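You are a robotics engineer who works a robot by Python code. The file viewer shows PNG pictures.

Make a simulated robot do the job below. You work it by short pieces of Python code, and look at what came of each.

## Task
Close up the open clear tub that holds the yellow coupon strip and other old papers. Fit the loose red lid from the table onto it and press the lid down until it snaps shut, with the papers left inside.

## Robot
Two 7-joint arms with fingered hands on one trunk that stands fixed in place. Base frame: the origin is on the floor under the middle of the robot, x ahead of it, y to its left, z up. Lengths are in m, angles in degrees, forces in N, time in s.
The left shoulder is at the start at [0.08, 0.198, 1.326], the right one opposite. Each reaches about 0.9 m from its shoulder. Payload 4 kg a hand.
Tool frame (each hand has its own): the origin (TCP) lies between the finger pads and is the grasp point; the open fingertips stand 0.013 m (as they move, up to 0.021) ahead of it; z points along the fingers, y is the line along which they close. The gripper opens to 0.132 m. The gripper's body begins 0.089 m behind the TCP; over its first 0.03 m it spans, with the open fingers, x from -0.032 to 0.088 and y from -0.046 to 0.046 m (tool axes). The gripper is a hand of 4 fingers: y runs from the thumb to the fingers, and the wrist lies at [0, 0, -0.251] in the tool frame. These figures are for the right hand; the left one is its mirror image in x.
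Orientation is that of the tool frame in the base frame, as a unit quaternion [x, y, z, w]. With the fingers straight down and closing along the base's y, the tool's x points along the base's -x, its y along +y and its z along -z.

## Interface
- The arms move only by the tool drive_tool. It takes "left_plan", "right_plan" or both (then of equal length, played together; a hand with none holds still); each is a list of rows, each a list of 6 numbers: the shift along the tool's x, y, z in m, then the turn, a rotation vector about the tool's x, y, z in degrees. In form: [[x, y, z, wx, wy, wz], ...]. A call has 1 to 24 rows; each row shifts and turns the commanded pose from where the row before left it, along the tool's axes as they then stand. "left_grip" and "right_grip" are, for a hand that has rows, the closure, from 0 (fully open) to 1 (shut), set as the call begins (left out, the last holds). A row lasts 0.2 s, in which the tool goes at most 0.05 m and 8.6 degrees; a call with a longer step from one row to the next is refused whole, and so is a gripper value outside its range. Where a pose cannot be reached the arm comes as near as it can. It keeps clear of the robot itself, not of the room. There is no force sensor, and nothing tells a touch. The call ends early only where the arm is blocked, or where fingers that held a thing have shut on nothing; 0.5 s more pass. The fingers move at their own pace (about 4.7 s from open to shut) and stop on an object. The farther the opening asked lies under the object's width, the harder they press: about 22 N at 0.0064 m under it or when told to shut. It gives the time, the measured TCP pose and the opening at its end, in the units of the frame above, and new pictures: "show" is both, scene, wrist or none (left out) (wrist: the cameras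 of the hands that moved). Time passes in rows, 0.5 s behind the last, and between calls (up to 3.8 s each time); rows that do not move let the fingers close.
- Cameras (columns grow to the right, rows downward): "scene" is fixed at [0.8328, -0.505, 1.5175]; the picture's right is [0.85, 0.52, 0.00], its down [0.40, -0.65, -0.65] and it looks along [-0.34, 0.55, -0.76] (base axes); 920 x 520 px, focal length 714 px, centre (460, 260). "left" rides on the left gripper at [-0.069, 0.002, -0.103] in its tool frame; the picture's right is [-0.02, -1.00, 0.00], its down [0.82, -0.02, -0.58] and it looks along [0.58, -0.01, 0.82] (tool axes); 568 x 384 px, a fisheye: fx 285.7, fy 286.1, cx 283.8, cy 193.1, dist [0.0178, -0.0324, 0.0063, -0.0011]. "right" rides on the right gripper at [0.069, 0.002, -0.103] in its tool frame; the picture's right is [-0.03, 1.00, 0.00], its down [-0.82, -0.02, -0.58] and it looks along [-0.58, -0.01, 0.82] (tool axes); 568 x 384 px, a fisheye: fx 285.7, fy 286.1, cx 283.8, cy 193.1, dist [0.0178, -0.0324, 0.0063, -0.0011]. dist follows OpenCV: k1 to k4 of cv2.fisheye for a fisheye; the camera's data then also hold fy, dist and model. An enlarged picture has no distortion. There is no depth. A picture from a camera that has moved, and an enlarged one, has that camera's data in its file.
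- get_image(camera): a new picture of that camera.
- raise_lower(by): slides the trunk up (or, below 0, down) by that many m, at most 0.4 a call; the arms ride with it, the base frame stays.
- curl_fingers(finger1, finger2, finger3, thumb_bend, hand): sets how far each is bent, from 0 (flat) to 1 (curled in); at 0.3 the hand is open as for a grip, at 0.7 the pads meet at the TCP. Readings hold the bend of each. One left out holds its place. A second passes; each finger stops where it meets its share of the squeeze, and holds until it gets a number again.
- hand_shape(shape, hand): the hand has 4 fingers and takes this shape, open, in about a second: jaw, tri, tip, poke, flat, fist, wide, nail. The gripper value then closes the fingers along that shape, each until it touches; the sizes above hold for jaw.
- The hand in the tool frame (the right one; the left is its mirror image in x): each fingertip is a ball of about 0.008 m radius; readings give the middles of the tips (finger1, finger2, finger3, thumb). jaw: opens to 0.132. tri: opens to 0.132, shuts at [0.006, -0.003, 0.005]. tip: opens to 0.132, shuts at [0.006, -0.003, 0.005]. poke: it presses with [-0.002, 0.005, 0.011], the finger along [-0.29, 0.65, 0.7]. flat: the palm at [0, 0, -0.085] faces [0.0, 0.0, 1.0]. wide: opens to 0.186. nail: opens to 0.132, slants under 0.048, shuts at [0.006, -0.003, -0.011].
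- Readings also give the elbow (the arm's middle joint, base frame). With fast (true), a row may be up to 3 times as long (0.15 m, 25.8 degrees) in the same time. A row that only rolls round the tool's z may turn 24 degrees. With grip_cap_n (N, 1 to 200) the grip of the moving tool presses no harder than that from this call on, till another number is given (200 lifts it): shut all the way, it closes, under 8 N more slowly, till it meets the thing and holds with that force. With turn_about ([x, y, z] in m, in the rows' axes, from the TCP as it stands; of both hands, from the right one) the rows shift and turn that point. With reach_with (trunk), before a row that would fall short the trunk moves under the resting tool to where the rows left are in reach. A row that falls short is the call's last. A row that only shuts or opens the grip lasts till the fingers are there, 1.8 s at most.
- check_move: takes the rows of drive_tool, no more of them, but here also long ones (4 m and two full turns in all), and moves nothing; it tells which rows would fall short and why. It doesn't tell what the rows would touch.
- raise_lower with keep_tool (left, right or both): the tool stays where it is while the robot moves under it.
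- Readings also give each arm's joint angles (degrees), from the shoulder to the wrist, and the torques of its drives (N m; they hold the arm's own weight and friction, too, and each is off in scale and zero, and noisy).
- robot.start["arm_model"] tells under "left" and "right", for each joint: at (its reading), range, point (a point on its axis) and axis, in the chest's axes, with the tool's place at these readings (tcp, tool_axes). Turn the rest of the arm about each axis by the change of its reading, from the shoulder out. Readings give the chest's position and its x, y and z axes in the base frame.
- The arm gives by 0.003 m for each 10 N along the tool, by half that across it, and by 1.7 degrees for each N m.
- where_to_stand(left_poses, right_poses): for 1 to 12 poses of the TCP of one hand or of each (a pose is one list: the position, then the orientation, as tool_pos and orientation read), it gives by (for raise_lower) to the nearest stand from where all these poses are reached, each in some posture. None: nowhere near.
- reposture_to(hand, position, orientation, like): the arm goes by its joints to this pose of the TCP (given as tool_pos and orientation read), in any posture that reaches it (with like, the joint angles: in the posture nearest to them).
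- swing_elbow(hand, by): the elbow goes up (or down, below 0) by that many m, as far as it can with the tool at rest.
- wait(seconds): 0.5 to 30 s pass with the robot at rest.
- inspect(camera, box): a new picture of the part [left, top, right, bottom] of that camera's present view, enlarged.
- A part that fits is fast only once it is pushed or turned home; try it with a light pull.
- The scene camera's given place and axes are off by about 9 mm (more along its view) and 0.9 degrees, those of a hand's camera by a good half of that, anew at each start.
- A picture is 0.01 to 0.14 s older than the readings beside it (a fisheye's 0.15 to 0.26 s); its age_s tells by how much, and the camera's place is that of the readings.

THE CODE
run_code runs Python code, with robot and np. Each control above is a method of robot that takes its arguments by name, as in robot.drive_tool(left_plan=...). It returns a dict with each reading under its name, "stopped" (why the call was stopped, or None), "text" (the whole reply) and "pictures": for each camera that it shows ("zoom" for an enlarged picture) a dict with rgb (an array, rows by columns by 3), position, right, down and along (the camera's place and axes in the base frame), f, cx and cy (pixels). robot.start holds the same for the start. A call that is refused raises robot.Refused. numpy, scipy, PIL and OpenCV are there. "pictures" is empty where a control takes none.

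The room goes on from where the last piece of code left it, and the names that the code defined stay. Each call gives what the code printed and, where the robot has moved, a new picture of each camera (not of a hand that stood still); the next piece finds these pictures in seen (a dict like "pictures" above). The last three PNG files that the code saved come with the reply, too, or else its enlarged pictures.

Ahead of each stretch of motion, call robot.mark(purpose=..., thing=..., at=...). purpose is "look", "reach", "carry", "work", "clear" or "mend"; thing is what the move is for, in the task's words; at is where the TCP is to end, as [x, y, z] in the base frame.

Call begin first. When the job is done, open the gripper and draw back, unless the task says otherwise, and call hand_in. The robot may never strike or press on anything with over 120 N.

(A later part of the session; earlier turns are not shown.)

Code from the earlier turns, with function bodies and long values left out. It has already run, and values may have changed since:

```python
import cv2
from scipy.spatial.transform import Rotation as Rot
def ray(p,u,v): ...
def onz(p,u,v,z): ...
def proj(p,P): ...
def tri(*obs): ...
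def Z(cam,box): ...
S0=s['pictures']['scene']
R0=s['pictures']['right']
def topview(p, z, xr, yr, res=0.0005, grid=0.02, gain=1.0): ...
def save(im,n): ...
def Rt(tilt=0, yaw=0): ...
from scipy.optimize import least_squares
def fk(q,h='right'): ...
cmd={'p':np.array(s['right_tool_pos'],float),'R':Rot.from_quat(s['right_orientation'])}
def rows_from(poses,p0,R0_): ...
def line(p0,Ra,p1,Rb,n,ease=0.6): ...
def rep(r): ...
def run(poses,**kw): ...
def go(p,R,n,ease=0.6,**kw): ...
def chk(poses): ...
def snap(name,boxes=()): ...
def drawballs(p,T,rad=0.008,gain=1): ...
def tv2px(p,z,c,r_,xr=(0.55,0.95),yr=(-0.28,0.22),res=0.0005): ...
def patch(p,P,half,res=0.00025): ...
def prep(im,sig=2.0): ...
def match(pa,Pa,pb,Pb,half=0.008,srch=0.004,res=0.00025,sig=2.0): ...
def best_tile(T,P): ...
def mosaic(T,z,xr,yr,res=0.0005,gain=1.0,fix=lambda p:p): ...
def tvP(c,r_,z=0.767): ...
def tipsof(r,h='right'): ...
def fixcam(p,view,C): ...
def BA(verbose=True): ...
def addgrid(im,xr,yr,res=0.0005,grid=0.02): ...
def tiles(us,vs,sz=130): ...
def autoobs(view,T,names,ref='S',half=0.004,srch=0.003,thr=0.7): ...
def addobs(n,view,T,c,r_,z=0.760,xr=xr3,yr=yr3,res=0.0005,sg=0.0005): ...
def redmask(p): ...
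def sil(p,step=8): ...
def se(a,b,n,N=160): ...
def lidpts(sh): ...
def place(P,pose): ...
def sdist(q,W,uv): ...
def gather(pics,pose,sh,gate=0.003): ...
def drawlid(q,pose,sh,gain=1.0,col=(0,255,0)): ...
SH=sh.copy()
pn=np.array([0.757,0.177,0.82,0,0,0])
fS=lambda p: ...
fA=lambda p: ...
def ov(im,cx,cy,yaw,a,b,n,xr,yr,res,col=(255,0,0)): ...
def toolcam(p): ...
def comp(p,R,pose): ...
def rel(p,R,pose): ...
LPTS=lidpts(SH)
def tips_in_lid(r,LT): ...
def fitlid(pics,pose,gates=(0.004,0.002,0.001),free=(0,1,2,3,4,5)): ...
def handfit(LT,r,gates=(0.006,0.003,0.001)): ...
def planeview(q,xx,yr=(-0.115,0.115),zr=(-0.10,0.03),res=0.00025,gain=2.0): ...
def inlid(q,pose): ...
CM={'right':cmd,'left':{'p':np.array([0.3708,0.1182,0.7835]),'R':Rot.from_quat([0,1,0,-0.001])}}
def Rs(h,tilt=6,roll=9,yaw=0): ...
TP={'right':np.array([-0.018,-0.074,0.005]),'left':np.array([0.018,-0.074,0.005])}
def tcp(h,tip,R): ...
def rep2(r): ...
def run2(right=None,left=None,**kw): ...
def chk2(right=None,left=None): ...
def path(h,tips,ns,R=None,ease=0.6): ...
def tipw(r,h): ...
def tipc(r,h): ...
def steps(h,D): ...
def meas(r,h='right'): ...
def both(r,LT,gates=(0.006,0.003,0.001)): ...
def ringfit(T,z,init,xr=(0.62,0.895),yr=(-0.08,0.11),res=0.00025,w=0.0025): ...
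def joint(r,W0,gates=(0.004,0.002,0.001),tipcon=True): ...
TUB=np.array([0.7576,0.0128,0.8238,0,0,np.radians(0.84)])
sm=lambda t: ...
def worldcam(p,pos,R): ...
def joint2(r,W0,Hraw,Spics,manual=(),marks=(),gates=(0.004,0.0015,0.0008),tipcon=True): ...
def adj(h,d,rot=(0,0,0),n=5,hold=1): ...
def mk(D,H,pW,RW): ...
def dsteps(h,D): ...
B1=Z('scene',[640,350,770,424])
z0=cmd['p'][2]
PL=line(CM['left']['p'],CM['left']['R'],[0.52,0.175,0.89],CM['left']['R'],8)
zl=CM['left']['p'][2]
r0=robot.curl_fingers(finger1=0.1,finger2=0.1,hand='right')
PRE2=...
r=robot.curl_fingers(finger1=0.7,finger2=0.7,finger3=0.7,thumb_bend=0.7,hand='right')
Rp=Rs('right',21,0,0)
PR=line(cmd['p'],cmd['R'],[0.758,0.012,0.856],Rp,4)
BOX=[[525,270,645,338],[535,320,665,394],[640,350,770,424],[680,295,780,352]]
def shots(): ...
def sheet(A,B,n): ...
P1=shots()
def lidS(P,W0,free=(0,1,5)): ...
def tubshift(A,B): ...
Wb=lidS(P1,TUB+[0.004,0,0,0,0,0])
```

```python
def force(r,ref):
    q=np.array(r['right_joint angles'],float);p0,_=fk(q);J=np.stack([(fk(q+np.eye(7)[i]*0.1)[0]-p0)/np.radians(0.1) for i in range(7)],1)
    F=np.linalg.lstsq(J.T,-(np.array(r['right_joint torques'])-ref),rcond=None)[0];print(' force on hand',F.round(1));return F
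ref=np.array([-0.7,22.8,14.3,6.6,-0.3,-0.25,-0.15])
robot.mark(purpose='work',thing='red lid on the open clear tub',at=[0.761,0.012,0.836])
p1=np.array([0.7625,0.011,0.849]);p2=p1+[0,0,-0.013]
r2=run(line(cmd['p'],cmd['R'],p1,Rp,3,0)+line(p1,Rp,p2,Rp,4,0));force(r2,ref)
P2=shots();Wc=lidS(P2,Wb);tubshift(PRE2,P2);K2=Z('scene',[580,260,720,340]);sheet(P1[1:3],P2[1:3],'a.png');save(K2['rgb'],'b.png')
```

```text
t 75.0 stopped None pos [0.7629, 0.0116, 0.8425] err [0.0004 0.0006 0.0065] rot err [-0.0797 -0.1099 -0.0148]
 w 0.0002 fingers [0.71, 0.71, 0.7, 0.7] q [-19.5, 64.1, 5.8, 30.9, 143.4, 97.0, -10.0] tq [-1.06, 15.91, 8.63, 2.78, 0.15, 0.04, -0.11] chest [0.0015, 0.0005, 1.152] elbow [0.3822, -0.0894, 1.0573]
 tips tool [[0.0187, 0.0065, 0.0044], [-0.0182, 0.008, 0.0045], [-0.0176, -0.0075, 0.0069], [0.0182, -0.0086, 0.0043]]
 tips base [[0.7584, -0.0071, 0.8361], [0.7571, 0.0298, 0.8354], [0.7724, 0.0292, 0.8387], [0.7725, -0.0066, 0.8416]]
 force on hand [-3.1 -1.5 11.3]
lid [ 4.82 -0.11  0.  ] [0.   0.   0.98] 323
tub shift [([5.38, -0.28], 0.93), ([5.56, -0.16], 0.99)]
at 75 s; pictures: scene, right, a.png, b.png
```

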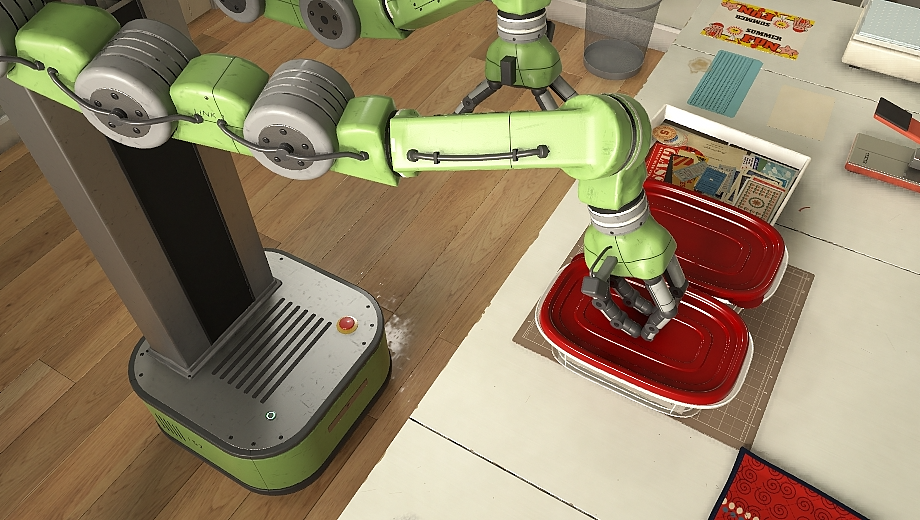

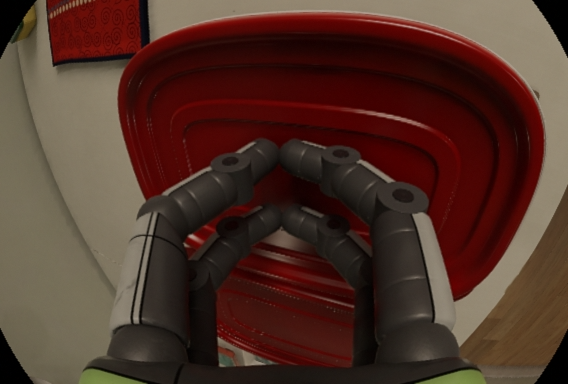

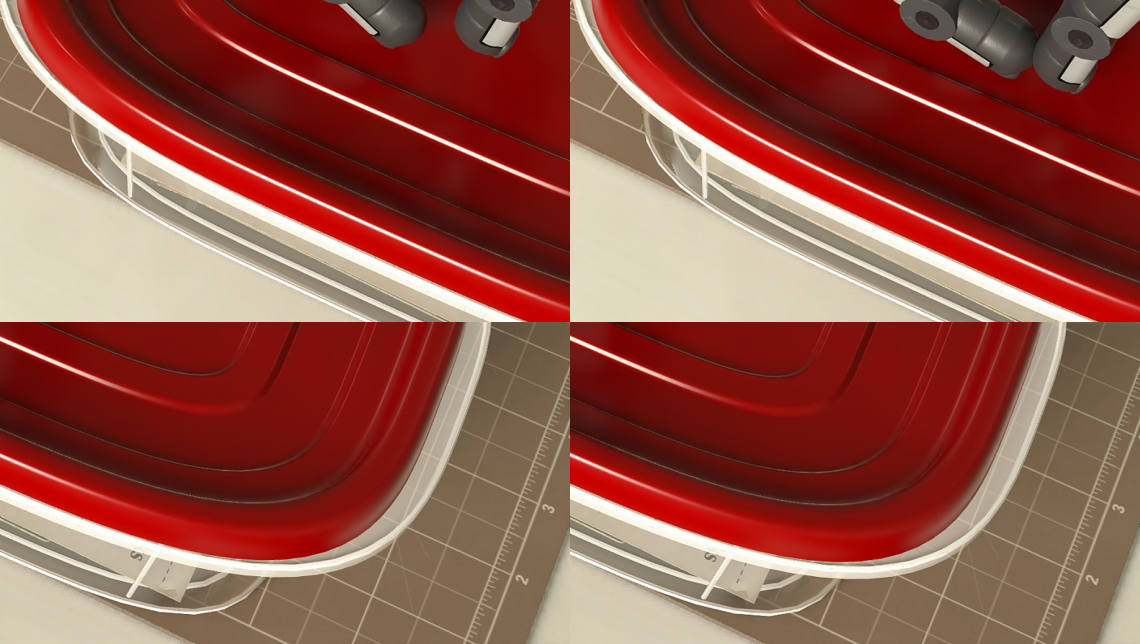

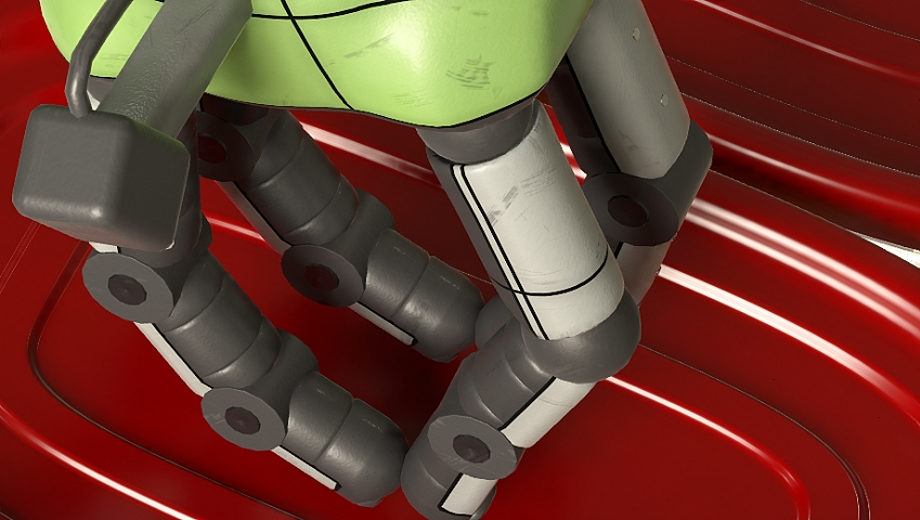

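```python
r3=go(cmd['p']+[-0.002,0,-0.012],Rp,4,0);force(r3,ref)
P3=shots();Wd=lidS(P3,Wc);tubshift(PRE2,P3);K2=Z('scene',[580,260,720,340]);sheet(P2[1:],P3[1:],'a.png');save(K2['rgb'],'b.png')
```

```text
t 76.2 stopped None pos [0.7623, 0.0134, 0.8406] err [0.0018 0.0024 0.0166] rot err [-0.0944 -0.7619  0.0649]
 w 0.0001 fingers [0.72, 0.72, 0.69, 0.7] q [-19.6, 63.6, 5.6, 31.4, 143.6, 96.2, -9.5] tq [0.2, 6.94, 1.87, -2.06, 0.27, 0.4, -0.11] chest [-0.0004, 0.0008, 1.1521] elbow [0.3798, -0.0885, 1.0512]
 tips tool [[0.0189, 0.0036, 0.0037], [-0.0176, 0.0043, 0.0037], [-0.0181, -0.0105, 0.0055], [0.0179, -0.0085, 0.0058]]
 tips base [[0.7603, -0.0055, 0.8359], [0.7597, 0.031, 0.8355], [0.7741, 0.0315, 0.8394], [0.7724, -0.0045, 0.8384]]
 force on hand [-6.5 -0.7 25. ]
lid [5.87 0.08 0.  ] [0.   0.   0.99] 326
tub shift [([6.45, -0.08], 0.93), ([6.63, 0.02], 0.99)]
at 76 s; pictures: scene, a.png, b.png
```

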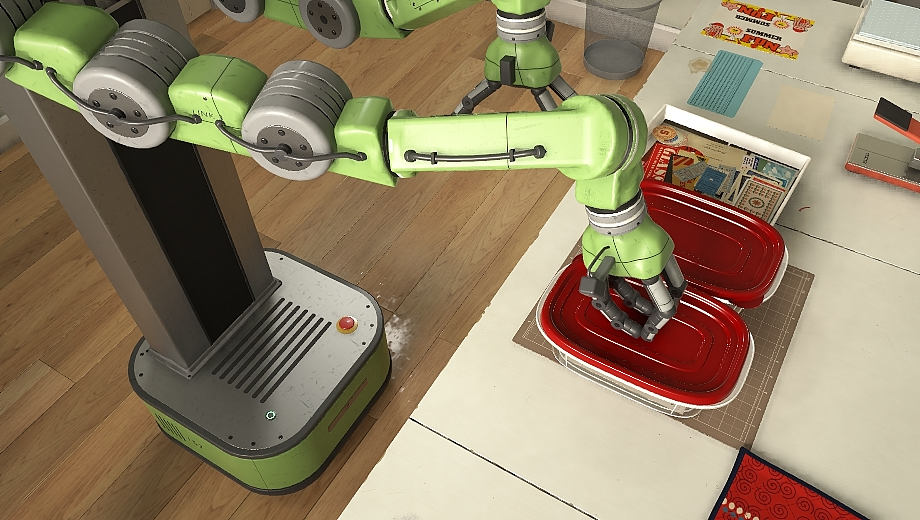

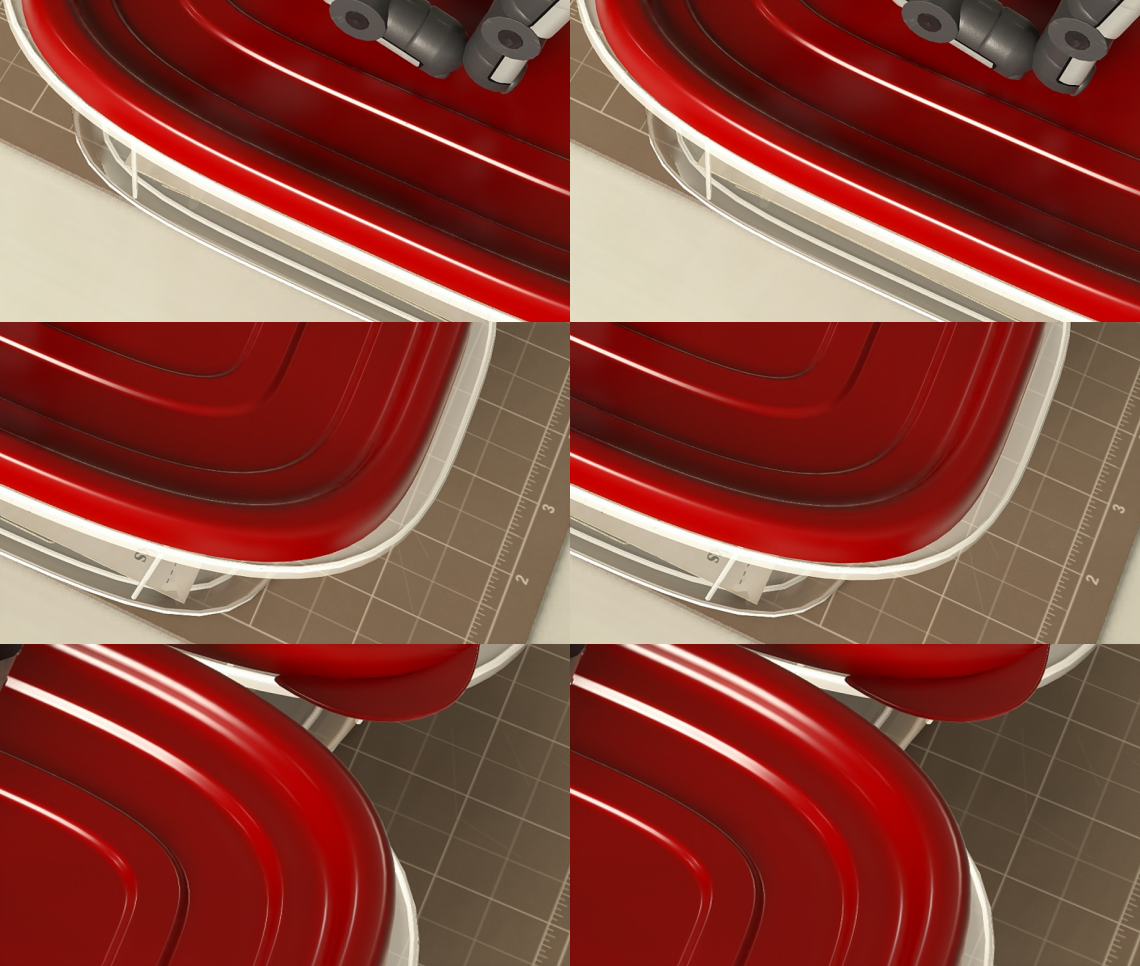

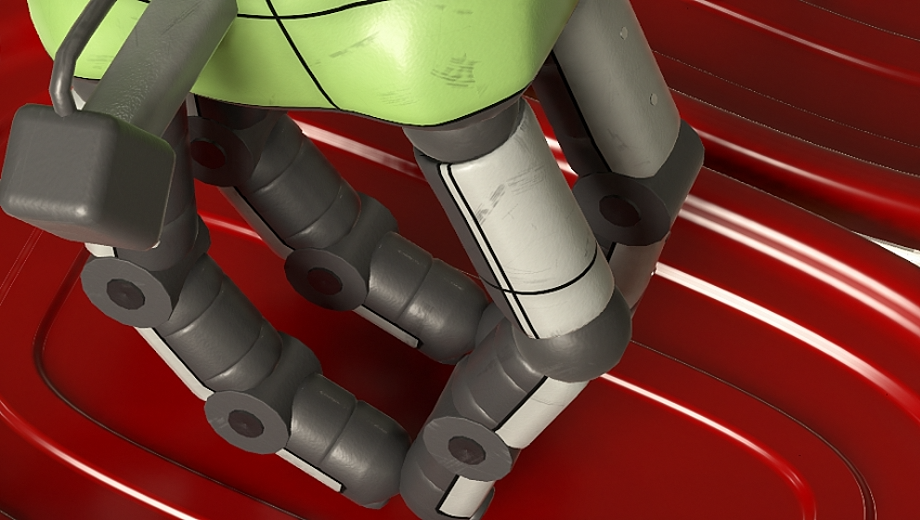

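```python
r4=go(cmd['p']+[-0.004,0,-0.019],Rp,5,0);force(r4,ref)
P4=shots();We=lidS(P4,Wd);tubshift(P3,P4);K2=Z('scene',[580,260,720,340]);sheet(P3[1:],P4[1:],'a.png');save(K2['rgb'],'b.png')
```

```text
t 77.6 stopped None pos [0.7628, 0.0132, 0.8373] err [0.0063 0.0022 0.0323] rot err [ 0.428  -2.5895 -0.0855]
 w 0.0001 fingers [0.73, 0.73, 0.68, 0.7] q [-19.7, 60.7, 6.8, 34.0, 143.8, 95.2, -8.9] tq [-2.05, -9.64, -9.72, -10.58, 1.68, 2.88, -0.27] chest [-0.0042, 0.0008, 1.1528] elbow [0.3749, -0.0919, 1.0409]
 tips tool [[0.018, 0.0026, 0.001], [-0.0181, 0.0022, 0.0009], [-0.0175, -0.0105, 0.0049], [0.0184, -0.0099, 0.0061]]
 tips base [[0.7608, -0.0048, 0.8352], [0.7612, 0.0313, 0.8357], [0.7744, 0.0307, 0.8371], [0.7743, -0.0052, 0.8355]]
 force on hand [-4.1 -3.2 46.1]
lid [6.37 0.27 0.  ] [0.   0.   0.98] 329
tub shift [([0.54, 0.21], 1.0), ([0.43, 0.19], 1.0)]
at 78 s; pictures: scene, a.png, b.png
```

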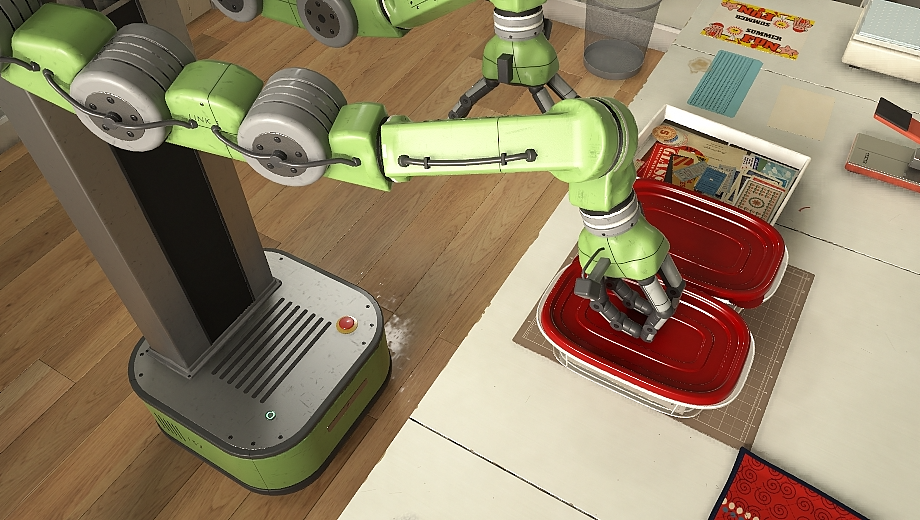

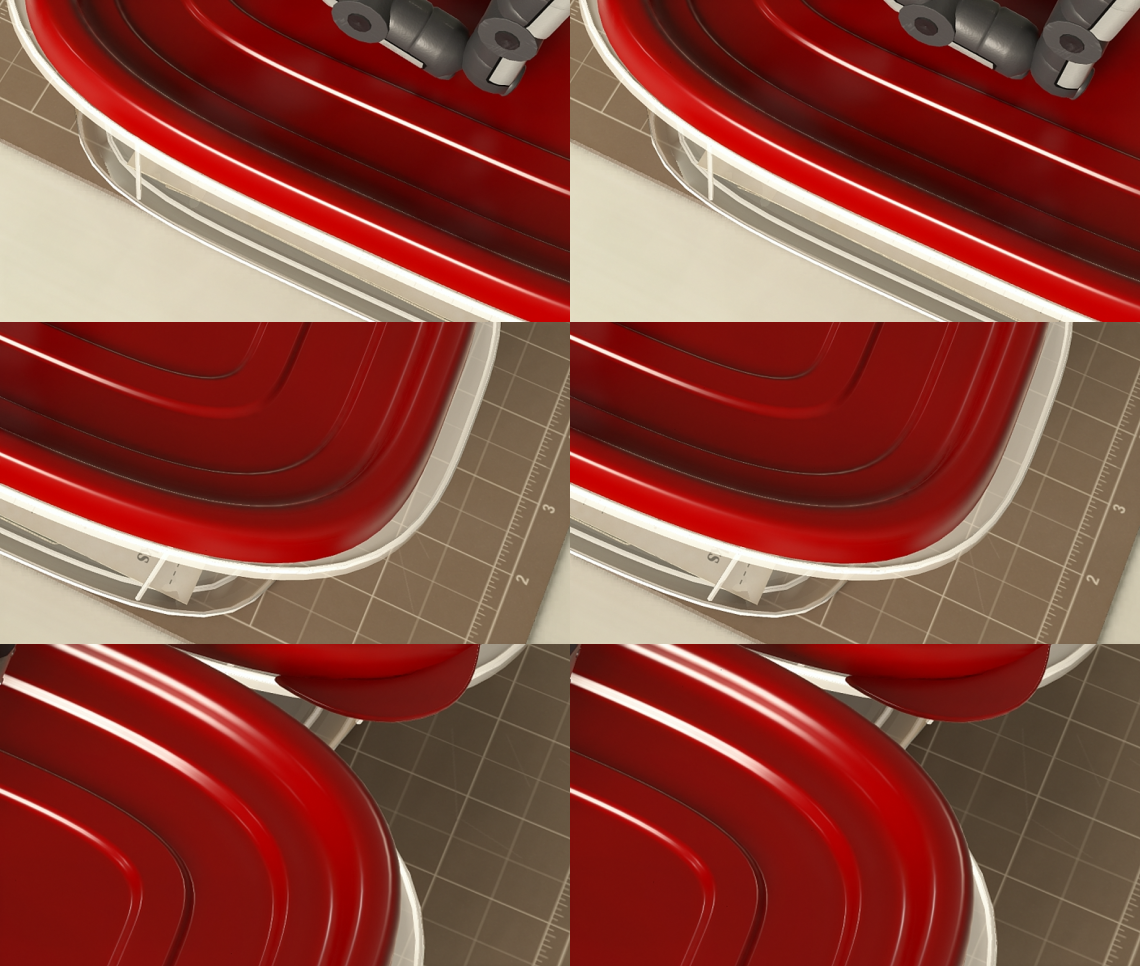

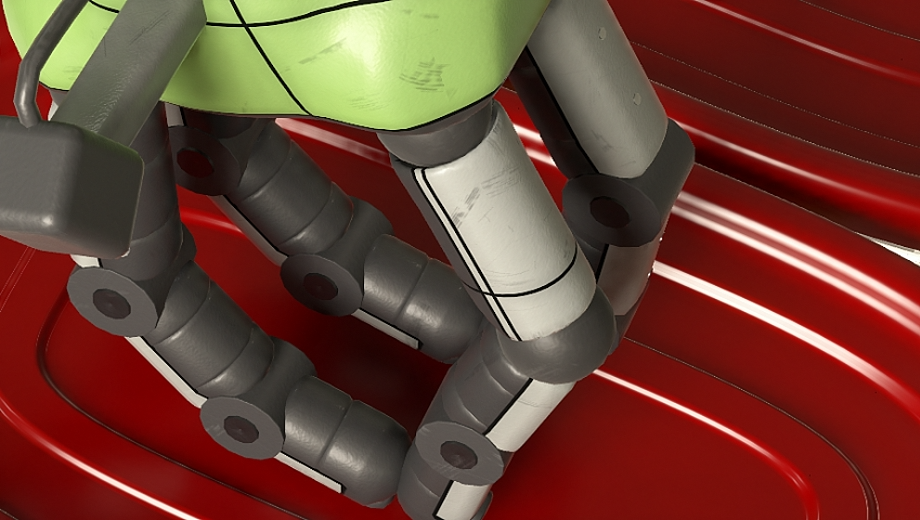

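```python
r5=go(cmd['p']+[-0.002,0,-0.009],Rp,3,0);force(r5,ref)
P5=shots();Wf=lidS(P5,We);tubshift(P4,P5)
robot.mark(purpose='reach',thing='red lid on the clear tub, for a light pull',at=[0.613,-0.09,0.828])
pa=np.array([0.7635,0.011,0.843]);pb=np.array([0.752,0.008,0.880])
r6=run(line(cmd['p'],Rp,pa,Rp,4,0)+line(pa,Rp,pb,Rs('right',19,0,0),3,0))
P6=shots();Wg=lidS(P6,Wf);tubshift(P5,P6);sheet(P5[:3],P6[:3],'a.png')
```

```text
t 78.7 stopped None pos [0.7613, 0.0136, 0.8376] err [0.0068 0.0026 0.0416] rot err [ 0.5075 -3.6534 -0.0707]
 w 0.0001 fingers [0.74, 0.74, 0.68, 0.69] q [-19.8, 58.9, 7.6, 35.8, 143.7, 94.9, -8.7] tq [-3.28, -16.21, -15.3, -15.08, 2.16, 4.18, -0.17] chest [-0.0051, -0.0001, 1.1528] elbow [0.3754, -0.0937, 1.0321]
 tips tool [[0.0183, 0.0011, 0.0006], [-0.0183, 0.0011, 0.0015], [-0.0177, -0.0116, 0.0055], [0.0179, -0.0108, 0.0063]]
 tips base [[0.7605, -0.0047, 0.8364], [0.7609, 0.0319, 0.8359], [0.7742, 0.0313, 0.8376], [0.7737, -0.0043, 0.8362]]
 force on hand [-1.7 -4.2 54.7]
lid [6.64 0.51 0.  ] [0.   0.   0.96] 325
tub shift [([0.18, 0.26], 1.0), ([0.27, 0.27], 1.0)]
t 81.3 stopped None pos [0.7522, 0.0095, 0.8785] err [ 0.0002  0.0015 -0.0015] rot err [-0.1331 -0.2178 -0.1866]
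 w 0.0006 fingers [0.7, 0.7, 0.7, 0.7] q [-19.5, 61.8, 12.7, 32.8, 138.9, 108.0, -15.8] tq [-0.6, 22.23, 14.3, 6.68, -0.17, -0.4, -0.08] chest [0.0038, -0.0005, 1.1521] elbow [0.3804, -0.0905, 1.0613]
 tips tool [[0.0185, 0.0078, 0.0045], [-0.0185, 0.0088, 0.0051], [-0.0175, -0.0079, 0.0058], [0.0184, -0.0077, 0.0058]]
 tips base [[0.7463, -0.009, 0.8717], [0.7456, 0.028, 0.8707], [0.7616, 0.027, 0.8756], [0.7613, -0.0089, 0.8756]]
lid [5.06 0.97 0.  ] [0.   0.   1.15] 326
tub shift [([-2.56, 0.51], 1.0), ([-1.51, 0.27], 1.0)]
at 81 s; pictures: scene, right, left, a.png
```

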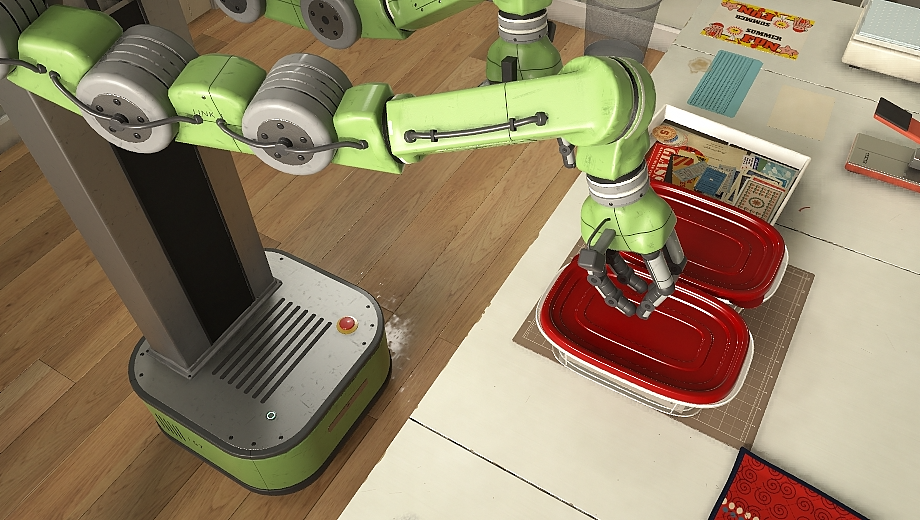

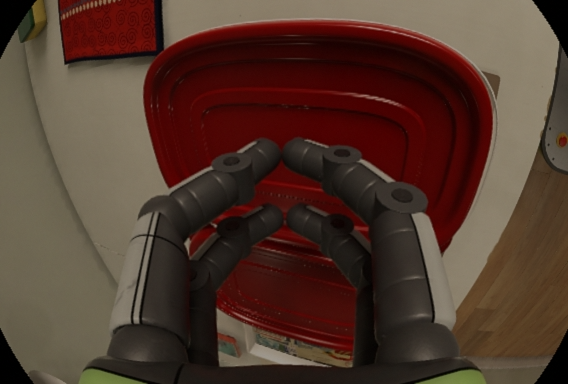

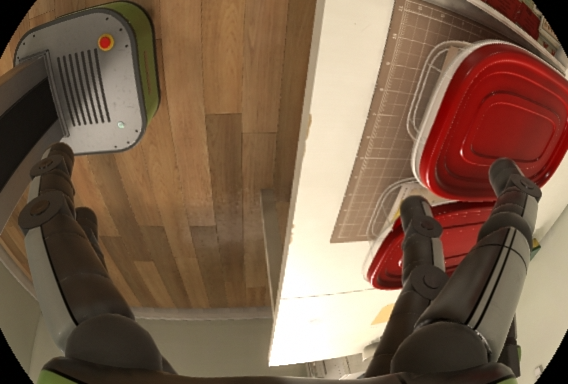

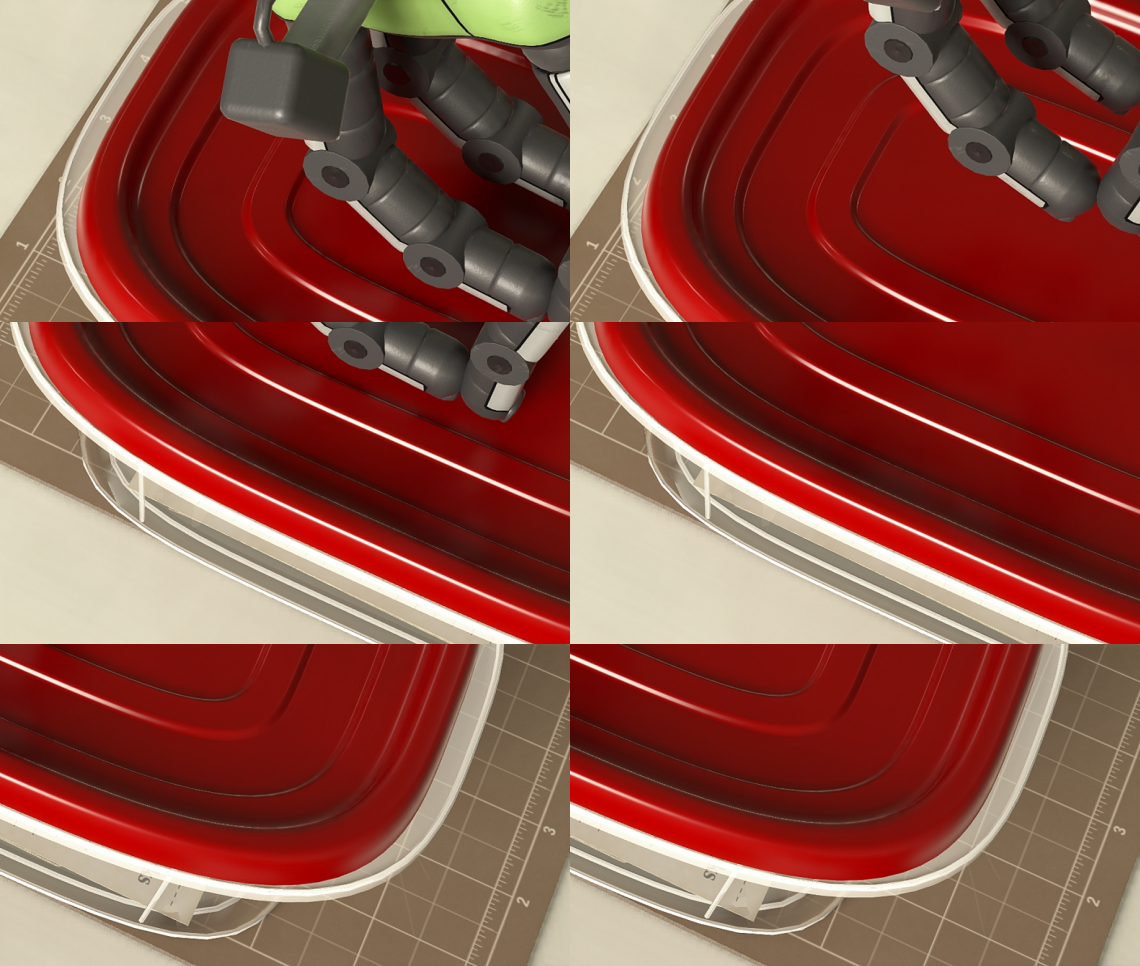

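```python
r=robot.hand_shape(shape='jaw',hand='right')
TP['left']=np.array(r['left_fingertips'][2])
Rr,Rl=Rs('right',6,7,1),Rs('left',6,7,1)
tR=place(np.array([-0.078,-0.0855,0.028]),Wg);tL=place(np.array([-0.078,0.0828,0.028]),Wg);print(tR,tL)
PR=path('right',[tR],[9],Rr);PL=path('left',[tL],[9],Rl);z0=cmd['p'][2];z1=PR[-1][0][2]
for i in range(9): t=(i+1)/9;PR[i][0][2]=z0+(z1-z0)*t**3+0.005*np.sin(np.pi*t)
chk2(PR,PL)
r7=run2(PR+PR[-1:],PL+PL[-1:])
u,v=proj(fS(S0),tL)[0];T1=Z('scene',[int(u-60),int(v-35),int(u+60),int(v+33)])
u,v=proj(toolcam(R0),cmd['R'].inv().apply(tL-cmd['p']))[0];T2=Z('right',[int(u-50),int(v-60),int(u+50),min(384,int(v+40))])
H7=tiles((20,130,220),(130,240),130);LT=fitlid([toolcam(p) for p in H7[:3]],rel(cmd['p'],cmd['R'],Wg),free=(0,1));print(tips_in_lid(r7,LT)[2])
save(drawballs(fS(T1),tipc(r7,'left')[2:]),'a.png')
save(drawballs(worldcam(T2,cmd['p'],cmd['R']),tipc(r7,'left')[2:],gain=1.8),'b.png')
```

```text
[ 0.6864 -0.0733  0.8518] [0.683  0.095  0.8518]
every row is in reach
left fingertips at the last pose, as now bent (base frame): [[0.509, 0.126, 0.849], [0.509, 0.091, 0.853], [0.682, 0.093, 0.853], [0.709, 0.133, 0.872]]
right fingertips at the last pose, as now bent (base frame): [[0.541, -0.108, 0.831], [0.539, -0.072, 0.835], [0.685, -0.071, 0.85], [0.688, -0.107, 0.847]]
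t 83.0 stopped stopped in row 1 (right hand): the held thing left the tool; the commanded pose is now the measured one chest [0.0039, -0.0005, 1.1522]
  right [0.7494 0.0096 0.8793] err [136.8 101.7  32.4] rot [ -7.26 -12.67  -1.95] tip3 [0.8222 0.027  0.8981] [-0.0176, -0.075, 0.0053] [0.3, 0.3, 0.3, 0.3]
     q [-19.5, 61.6, 13.1, 32.7, 138.4, 108.9, -16.4] tq [-0.98, 22.21, 13.32, 6.17, -0.29, -0.17, -0.19]
  left [0.5217 0.1708 0.8896] err [-89.2  58.6  40.8] rot [ 0.01 -1.91  1.19] tip3 [0.594  0.1551 0.895 ] [0.0187, -0.0715, 0.0068] [0.03, 0.03, 0.31, 0.0]
     q [0.4, -13.7, 92.7, 45.9, 118.8, 158.0, -62.9] tq [-0.92, 10.64, 11.55, 5.98, 0.29, -0.16, 0.08]
fit n 21 med 0.205
[-0.0904 -0.083   0.0267]
at 83 s; pictures: scene, right, a.png, b.png
```

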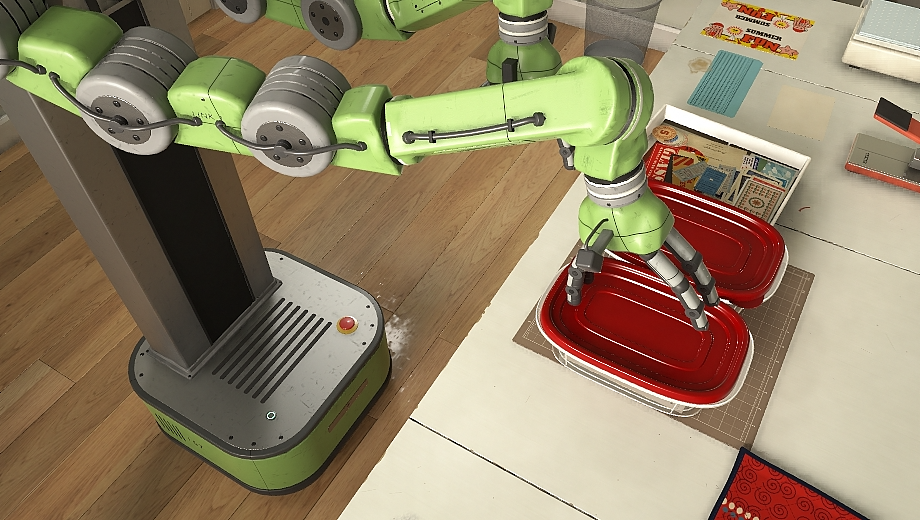

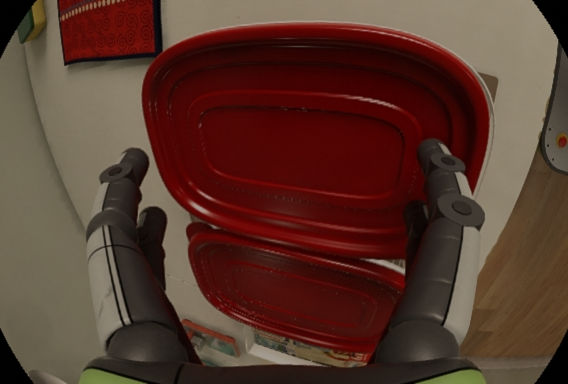

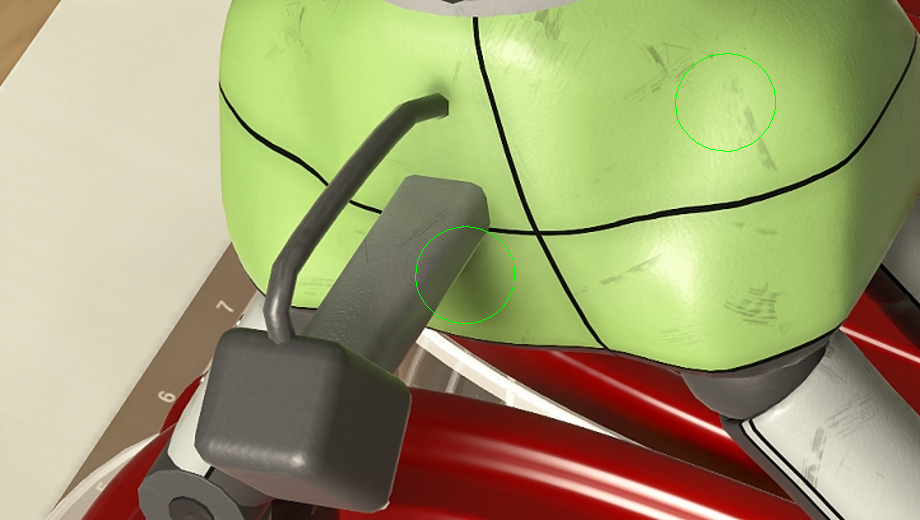

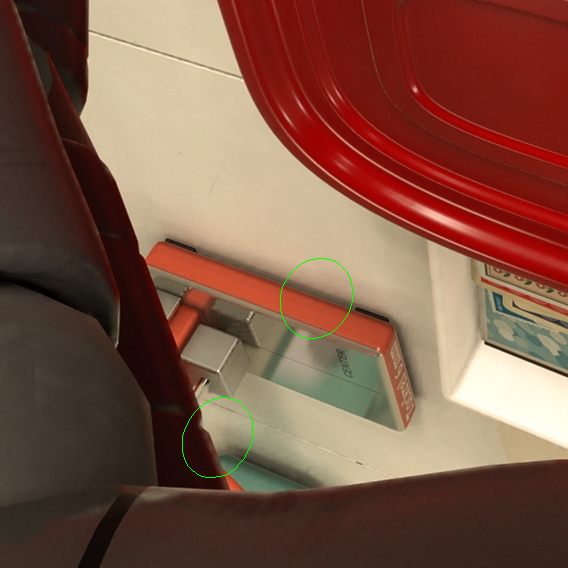

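```python
def sync(r):
    for h in('right','left'): CM[h]['p'],CM[h]['R']=meas(r,h)
sync(r7)
PR=path('right',[tR],[9],Rr);PL=path('left',[tL],[9],Rl);z0=cmd['p'][2];z1=PR[-1][0][2]
for i in range(9): t=(i+1)/9;PR[i][0][2]=z0+(z1-z0)*t**3+0.005*np.sin(np.pi*t)
r7=run2(PR+PR[-1:],PL+PL[-1:],right_grip=0.0)
assert r7['stopped'] is None
u,v=proj(fS(S0),tL)[0];T1=Z('scene',[int(u-60),int(v-35),int(u+60),int(v+33)])
u,v=proj(toolcam(R0),cmd['R'].inv().apply(tL-cmd['p']))[0];T2=Z('right',[int(u-50),int(v-60),int(u+50),min(384,int(v+40))])
u,v=proj(fS(S0),tR)[0];T3=Z('scene',[int(u-60),int(v-30),int(u+60),int(v+38)])
H7=tiles((20,130,220),(130,240),130);LT=fitlid([toolcam(p) for p in H7[:3]],rel(cmd['p'],cmd['R'],Wg),free=(0,1));print(tips_in_lid(r7,LT)[2])
save(np.vstack([drawballs(fS(T1),tipc(r7,'left')[2:]),drawballs(fS(T3),tipc(r7,'right')[2:])]),'a.png')
save(drawballs(worldcam(T2,cmd['p'],cmd['R']),tipc(r7,'left')[2:],gain=1.8),'b.png')
```

```text
t 86.1 stopped None chest [0.0037, 0.001, 1.1551]
  right [ 0.6144 -0.0936  0.8474] err [ 1.8 -1.5  0.5] rot [-0.08 -0.25  0.24] tip3 [ 0.6891 -0.0748  0.8524] [-0.0176, -0.075, 0.0053] [0.3, 0.3, 0.3, 0.3]
     q [-8.2, 20.2, 49.2, 51.1, 125.6, 148.9, -50.7] tq [-1.06, 16.97, 13.17, 5.74, 0.05, -0.09, -0.09]
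  left [0.611  0.1112 0.8511] err [ 0.1 -1.   2.3] rot [ 0.05  0.12 -0.15] tip3 [0.6831 0.0938 0.8539] [0.0187, -0.0715, 0.0068] [0.03, 0.03, 0.31, 0.0]
     q [-6.5, 15.3, 62.3, 39.5, 130.8, 142.4, -45.4] tq [-0.64, 15.29, 12.03, 5.99, 0.19, -0.1, 0.07]
fit n 95 med 0.152
[-0.0758 -0.0874  0.0277]
at 86 s; pictures: scene, right, left, a.png, b.png
```

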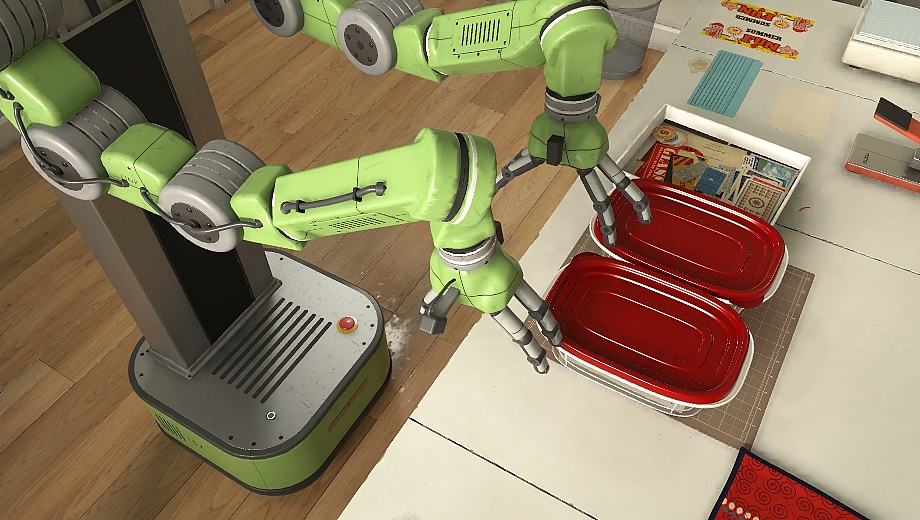

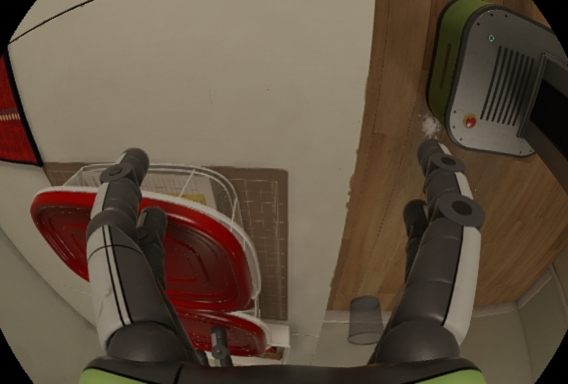

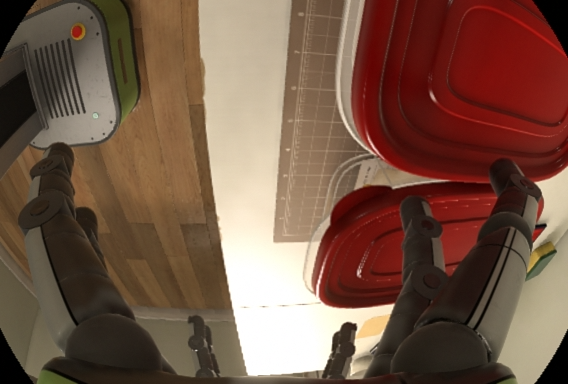

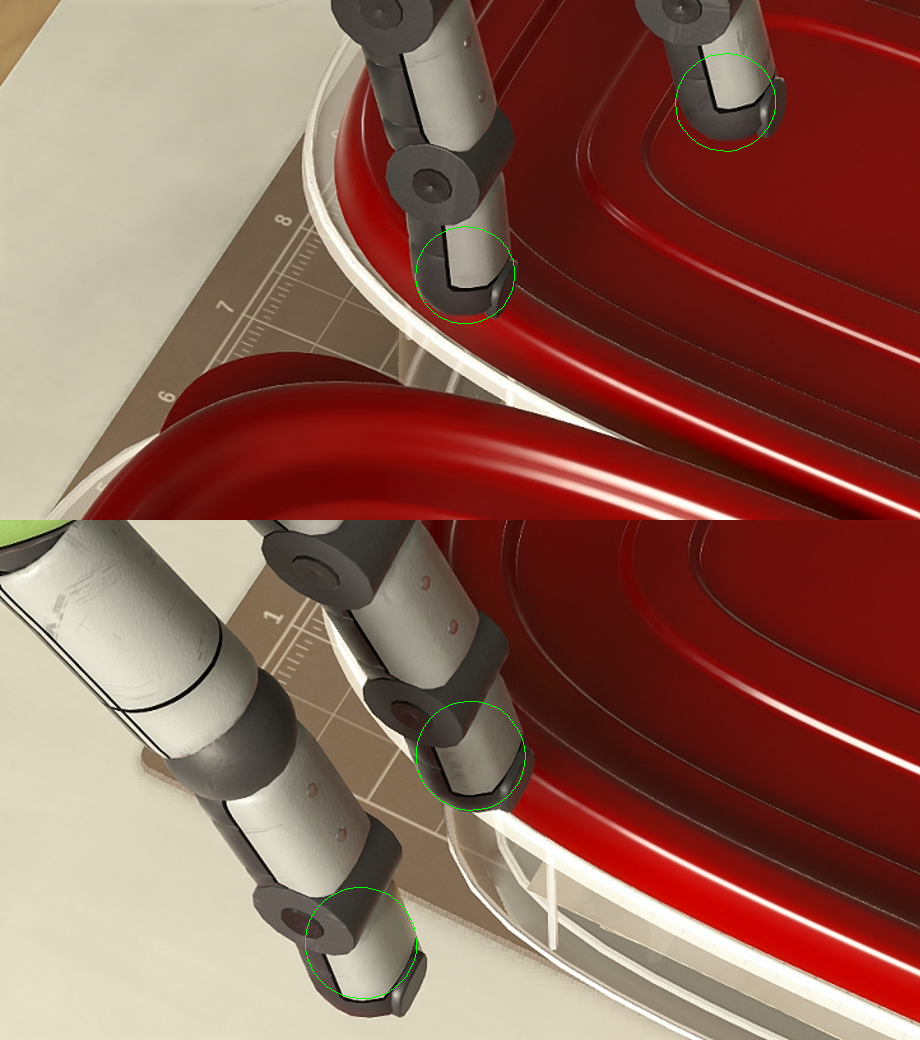

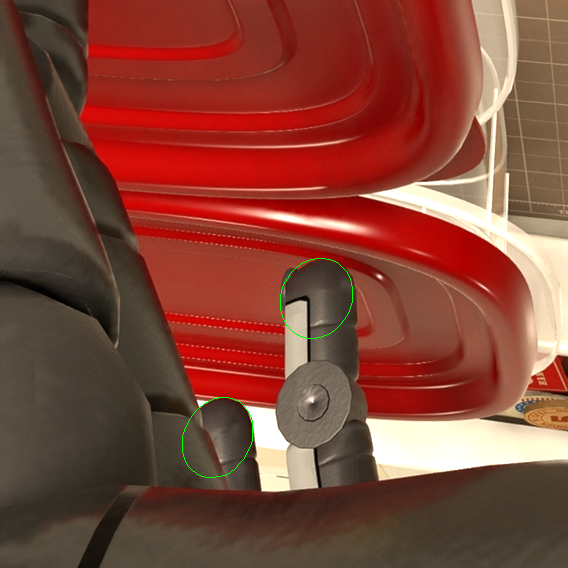

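```python
Ry=Rot.from_rotvec(Wg[3:])
r8=run2(steps('right',[(0,1,-5),(0,2.5,-13),(0,4,-19),(0,6.8,-19),(0.5,9.5,-19)]),steps('left',[(0.5,0,-5),(1,0,-14),(1.5,-0.3,-20.3),(1.5,-3,-20.3),(2,-5.7,-20.3)]))
P8=shots();L8=Z('left',[240,110,440,310]);R8=Z('right',[110,130,310,330])
robot.mark(purpose='work',thing='red lid on the clear tub, light pull',at=[float(v) for v in (cmd['p']+[0,0,0.008]).round(4)])
r9=run2(steps('right',[(0,0,2),(0,0,5.5),(0,0,8),(0,0,8)]),steps('left',[(0,0,2),(0,0,5.5),(0,0,8),(0,0,8)]))
P9=shots();L9=Z('left',[240,110,440,310]);R9=Z('right',[110,130,310,330]);tubshift(P8,P9)
sheet(P8[:3],P9[:3],'a.png');save(np.vstack([np.hstack([L8['rgb'],L9['rgb']]),np.clip(np.hstack([R8['rgb'],R9['rgb']])*1.4,0,255).astype(np.uint8)]),'b.png')
```

```text
t 87.4 stopped None chest [0.0034, 0.0009, 1.1551]
  right [ 0.6124 -0.0855  0.8287] err [-0.5 -2.9  0.8] rot [-0.22 -0.21 -0.33] tip3 [ 0.6873 -0.0675  0.8336] [-0.0176, -0.075, 0.0053] [0.3, 0.3, 0.3, 0.3]
     q [-9.3, 19.7, 45.8, 53.7, 127.8, 145.7, -46.7] tq [-4.1, 16.65, 13.31, 6.11, 1.22, 0.72, -0.47]
  left [0.6125 0.1091 0.8294] err [-0.5  2.5  0.9] rot [ 0.19 -0.01  0.35] tip3 [0.6847 0.0923 0.8323] [0.0187, -0.0715, 0.0068] [0.03, 0.03, 0.31, 0.0]
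     q [-6.8, 15.1, 58.4, 41.9, 133.3, 138.5, -42.0] tq [-3.68, 15.3, 11.34, 6.18, 1.41, 0.33, -0.19]
t 88.6 stopped None chest [0.0038, 0.001, 1.1551]
  right [ 0.6129 -0.0841  0.836 ] err [ 0.  -1.5  0.1] rot [-0.14 -0.14 -0.16] tip3 [ 0.6878 -0.0658  0.8408] [-0.0176, -0.075, 0.0053] [0.3, 0.3, 0.3, 0.3]
     q [-9.3, 20.2, 46.9, 52.6, 127.0, 146.9, -47.8] tq [-2.15, 16.69, 13.7, 6.09, 0.75, 0.33, -0.34]
  left [0.6123 0.1079 0.8363] err [-0.7  1.3 -0.2] rot [ 0.03 -0.    0.42] tip3 [0.6846 0.0912 0.8393] [0.0187, -0.0715, 0.0068] [0.03, 0.03, 0.31, 0.0]
     q [-6.8, 15.4, 59.6, 41.1, 132.4, 140.0, -43.0] tq [-2.23, 16.4, 11.93, 5.86, 0.86, 0.18, -0.12]
tub shift [([0.54, 1.81], 0.99), ([0.54, 3.31], 0.75)]
at 89 s; pictures: scene, right, left, a.png, b.png
```

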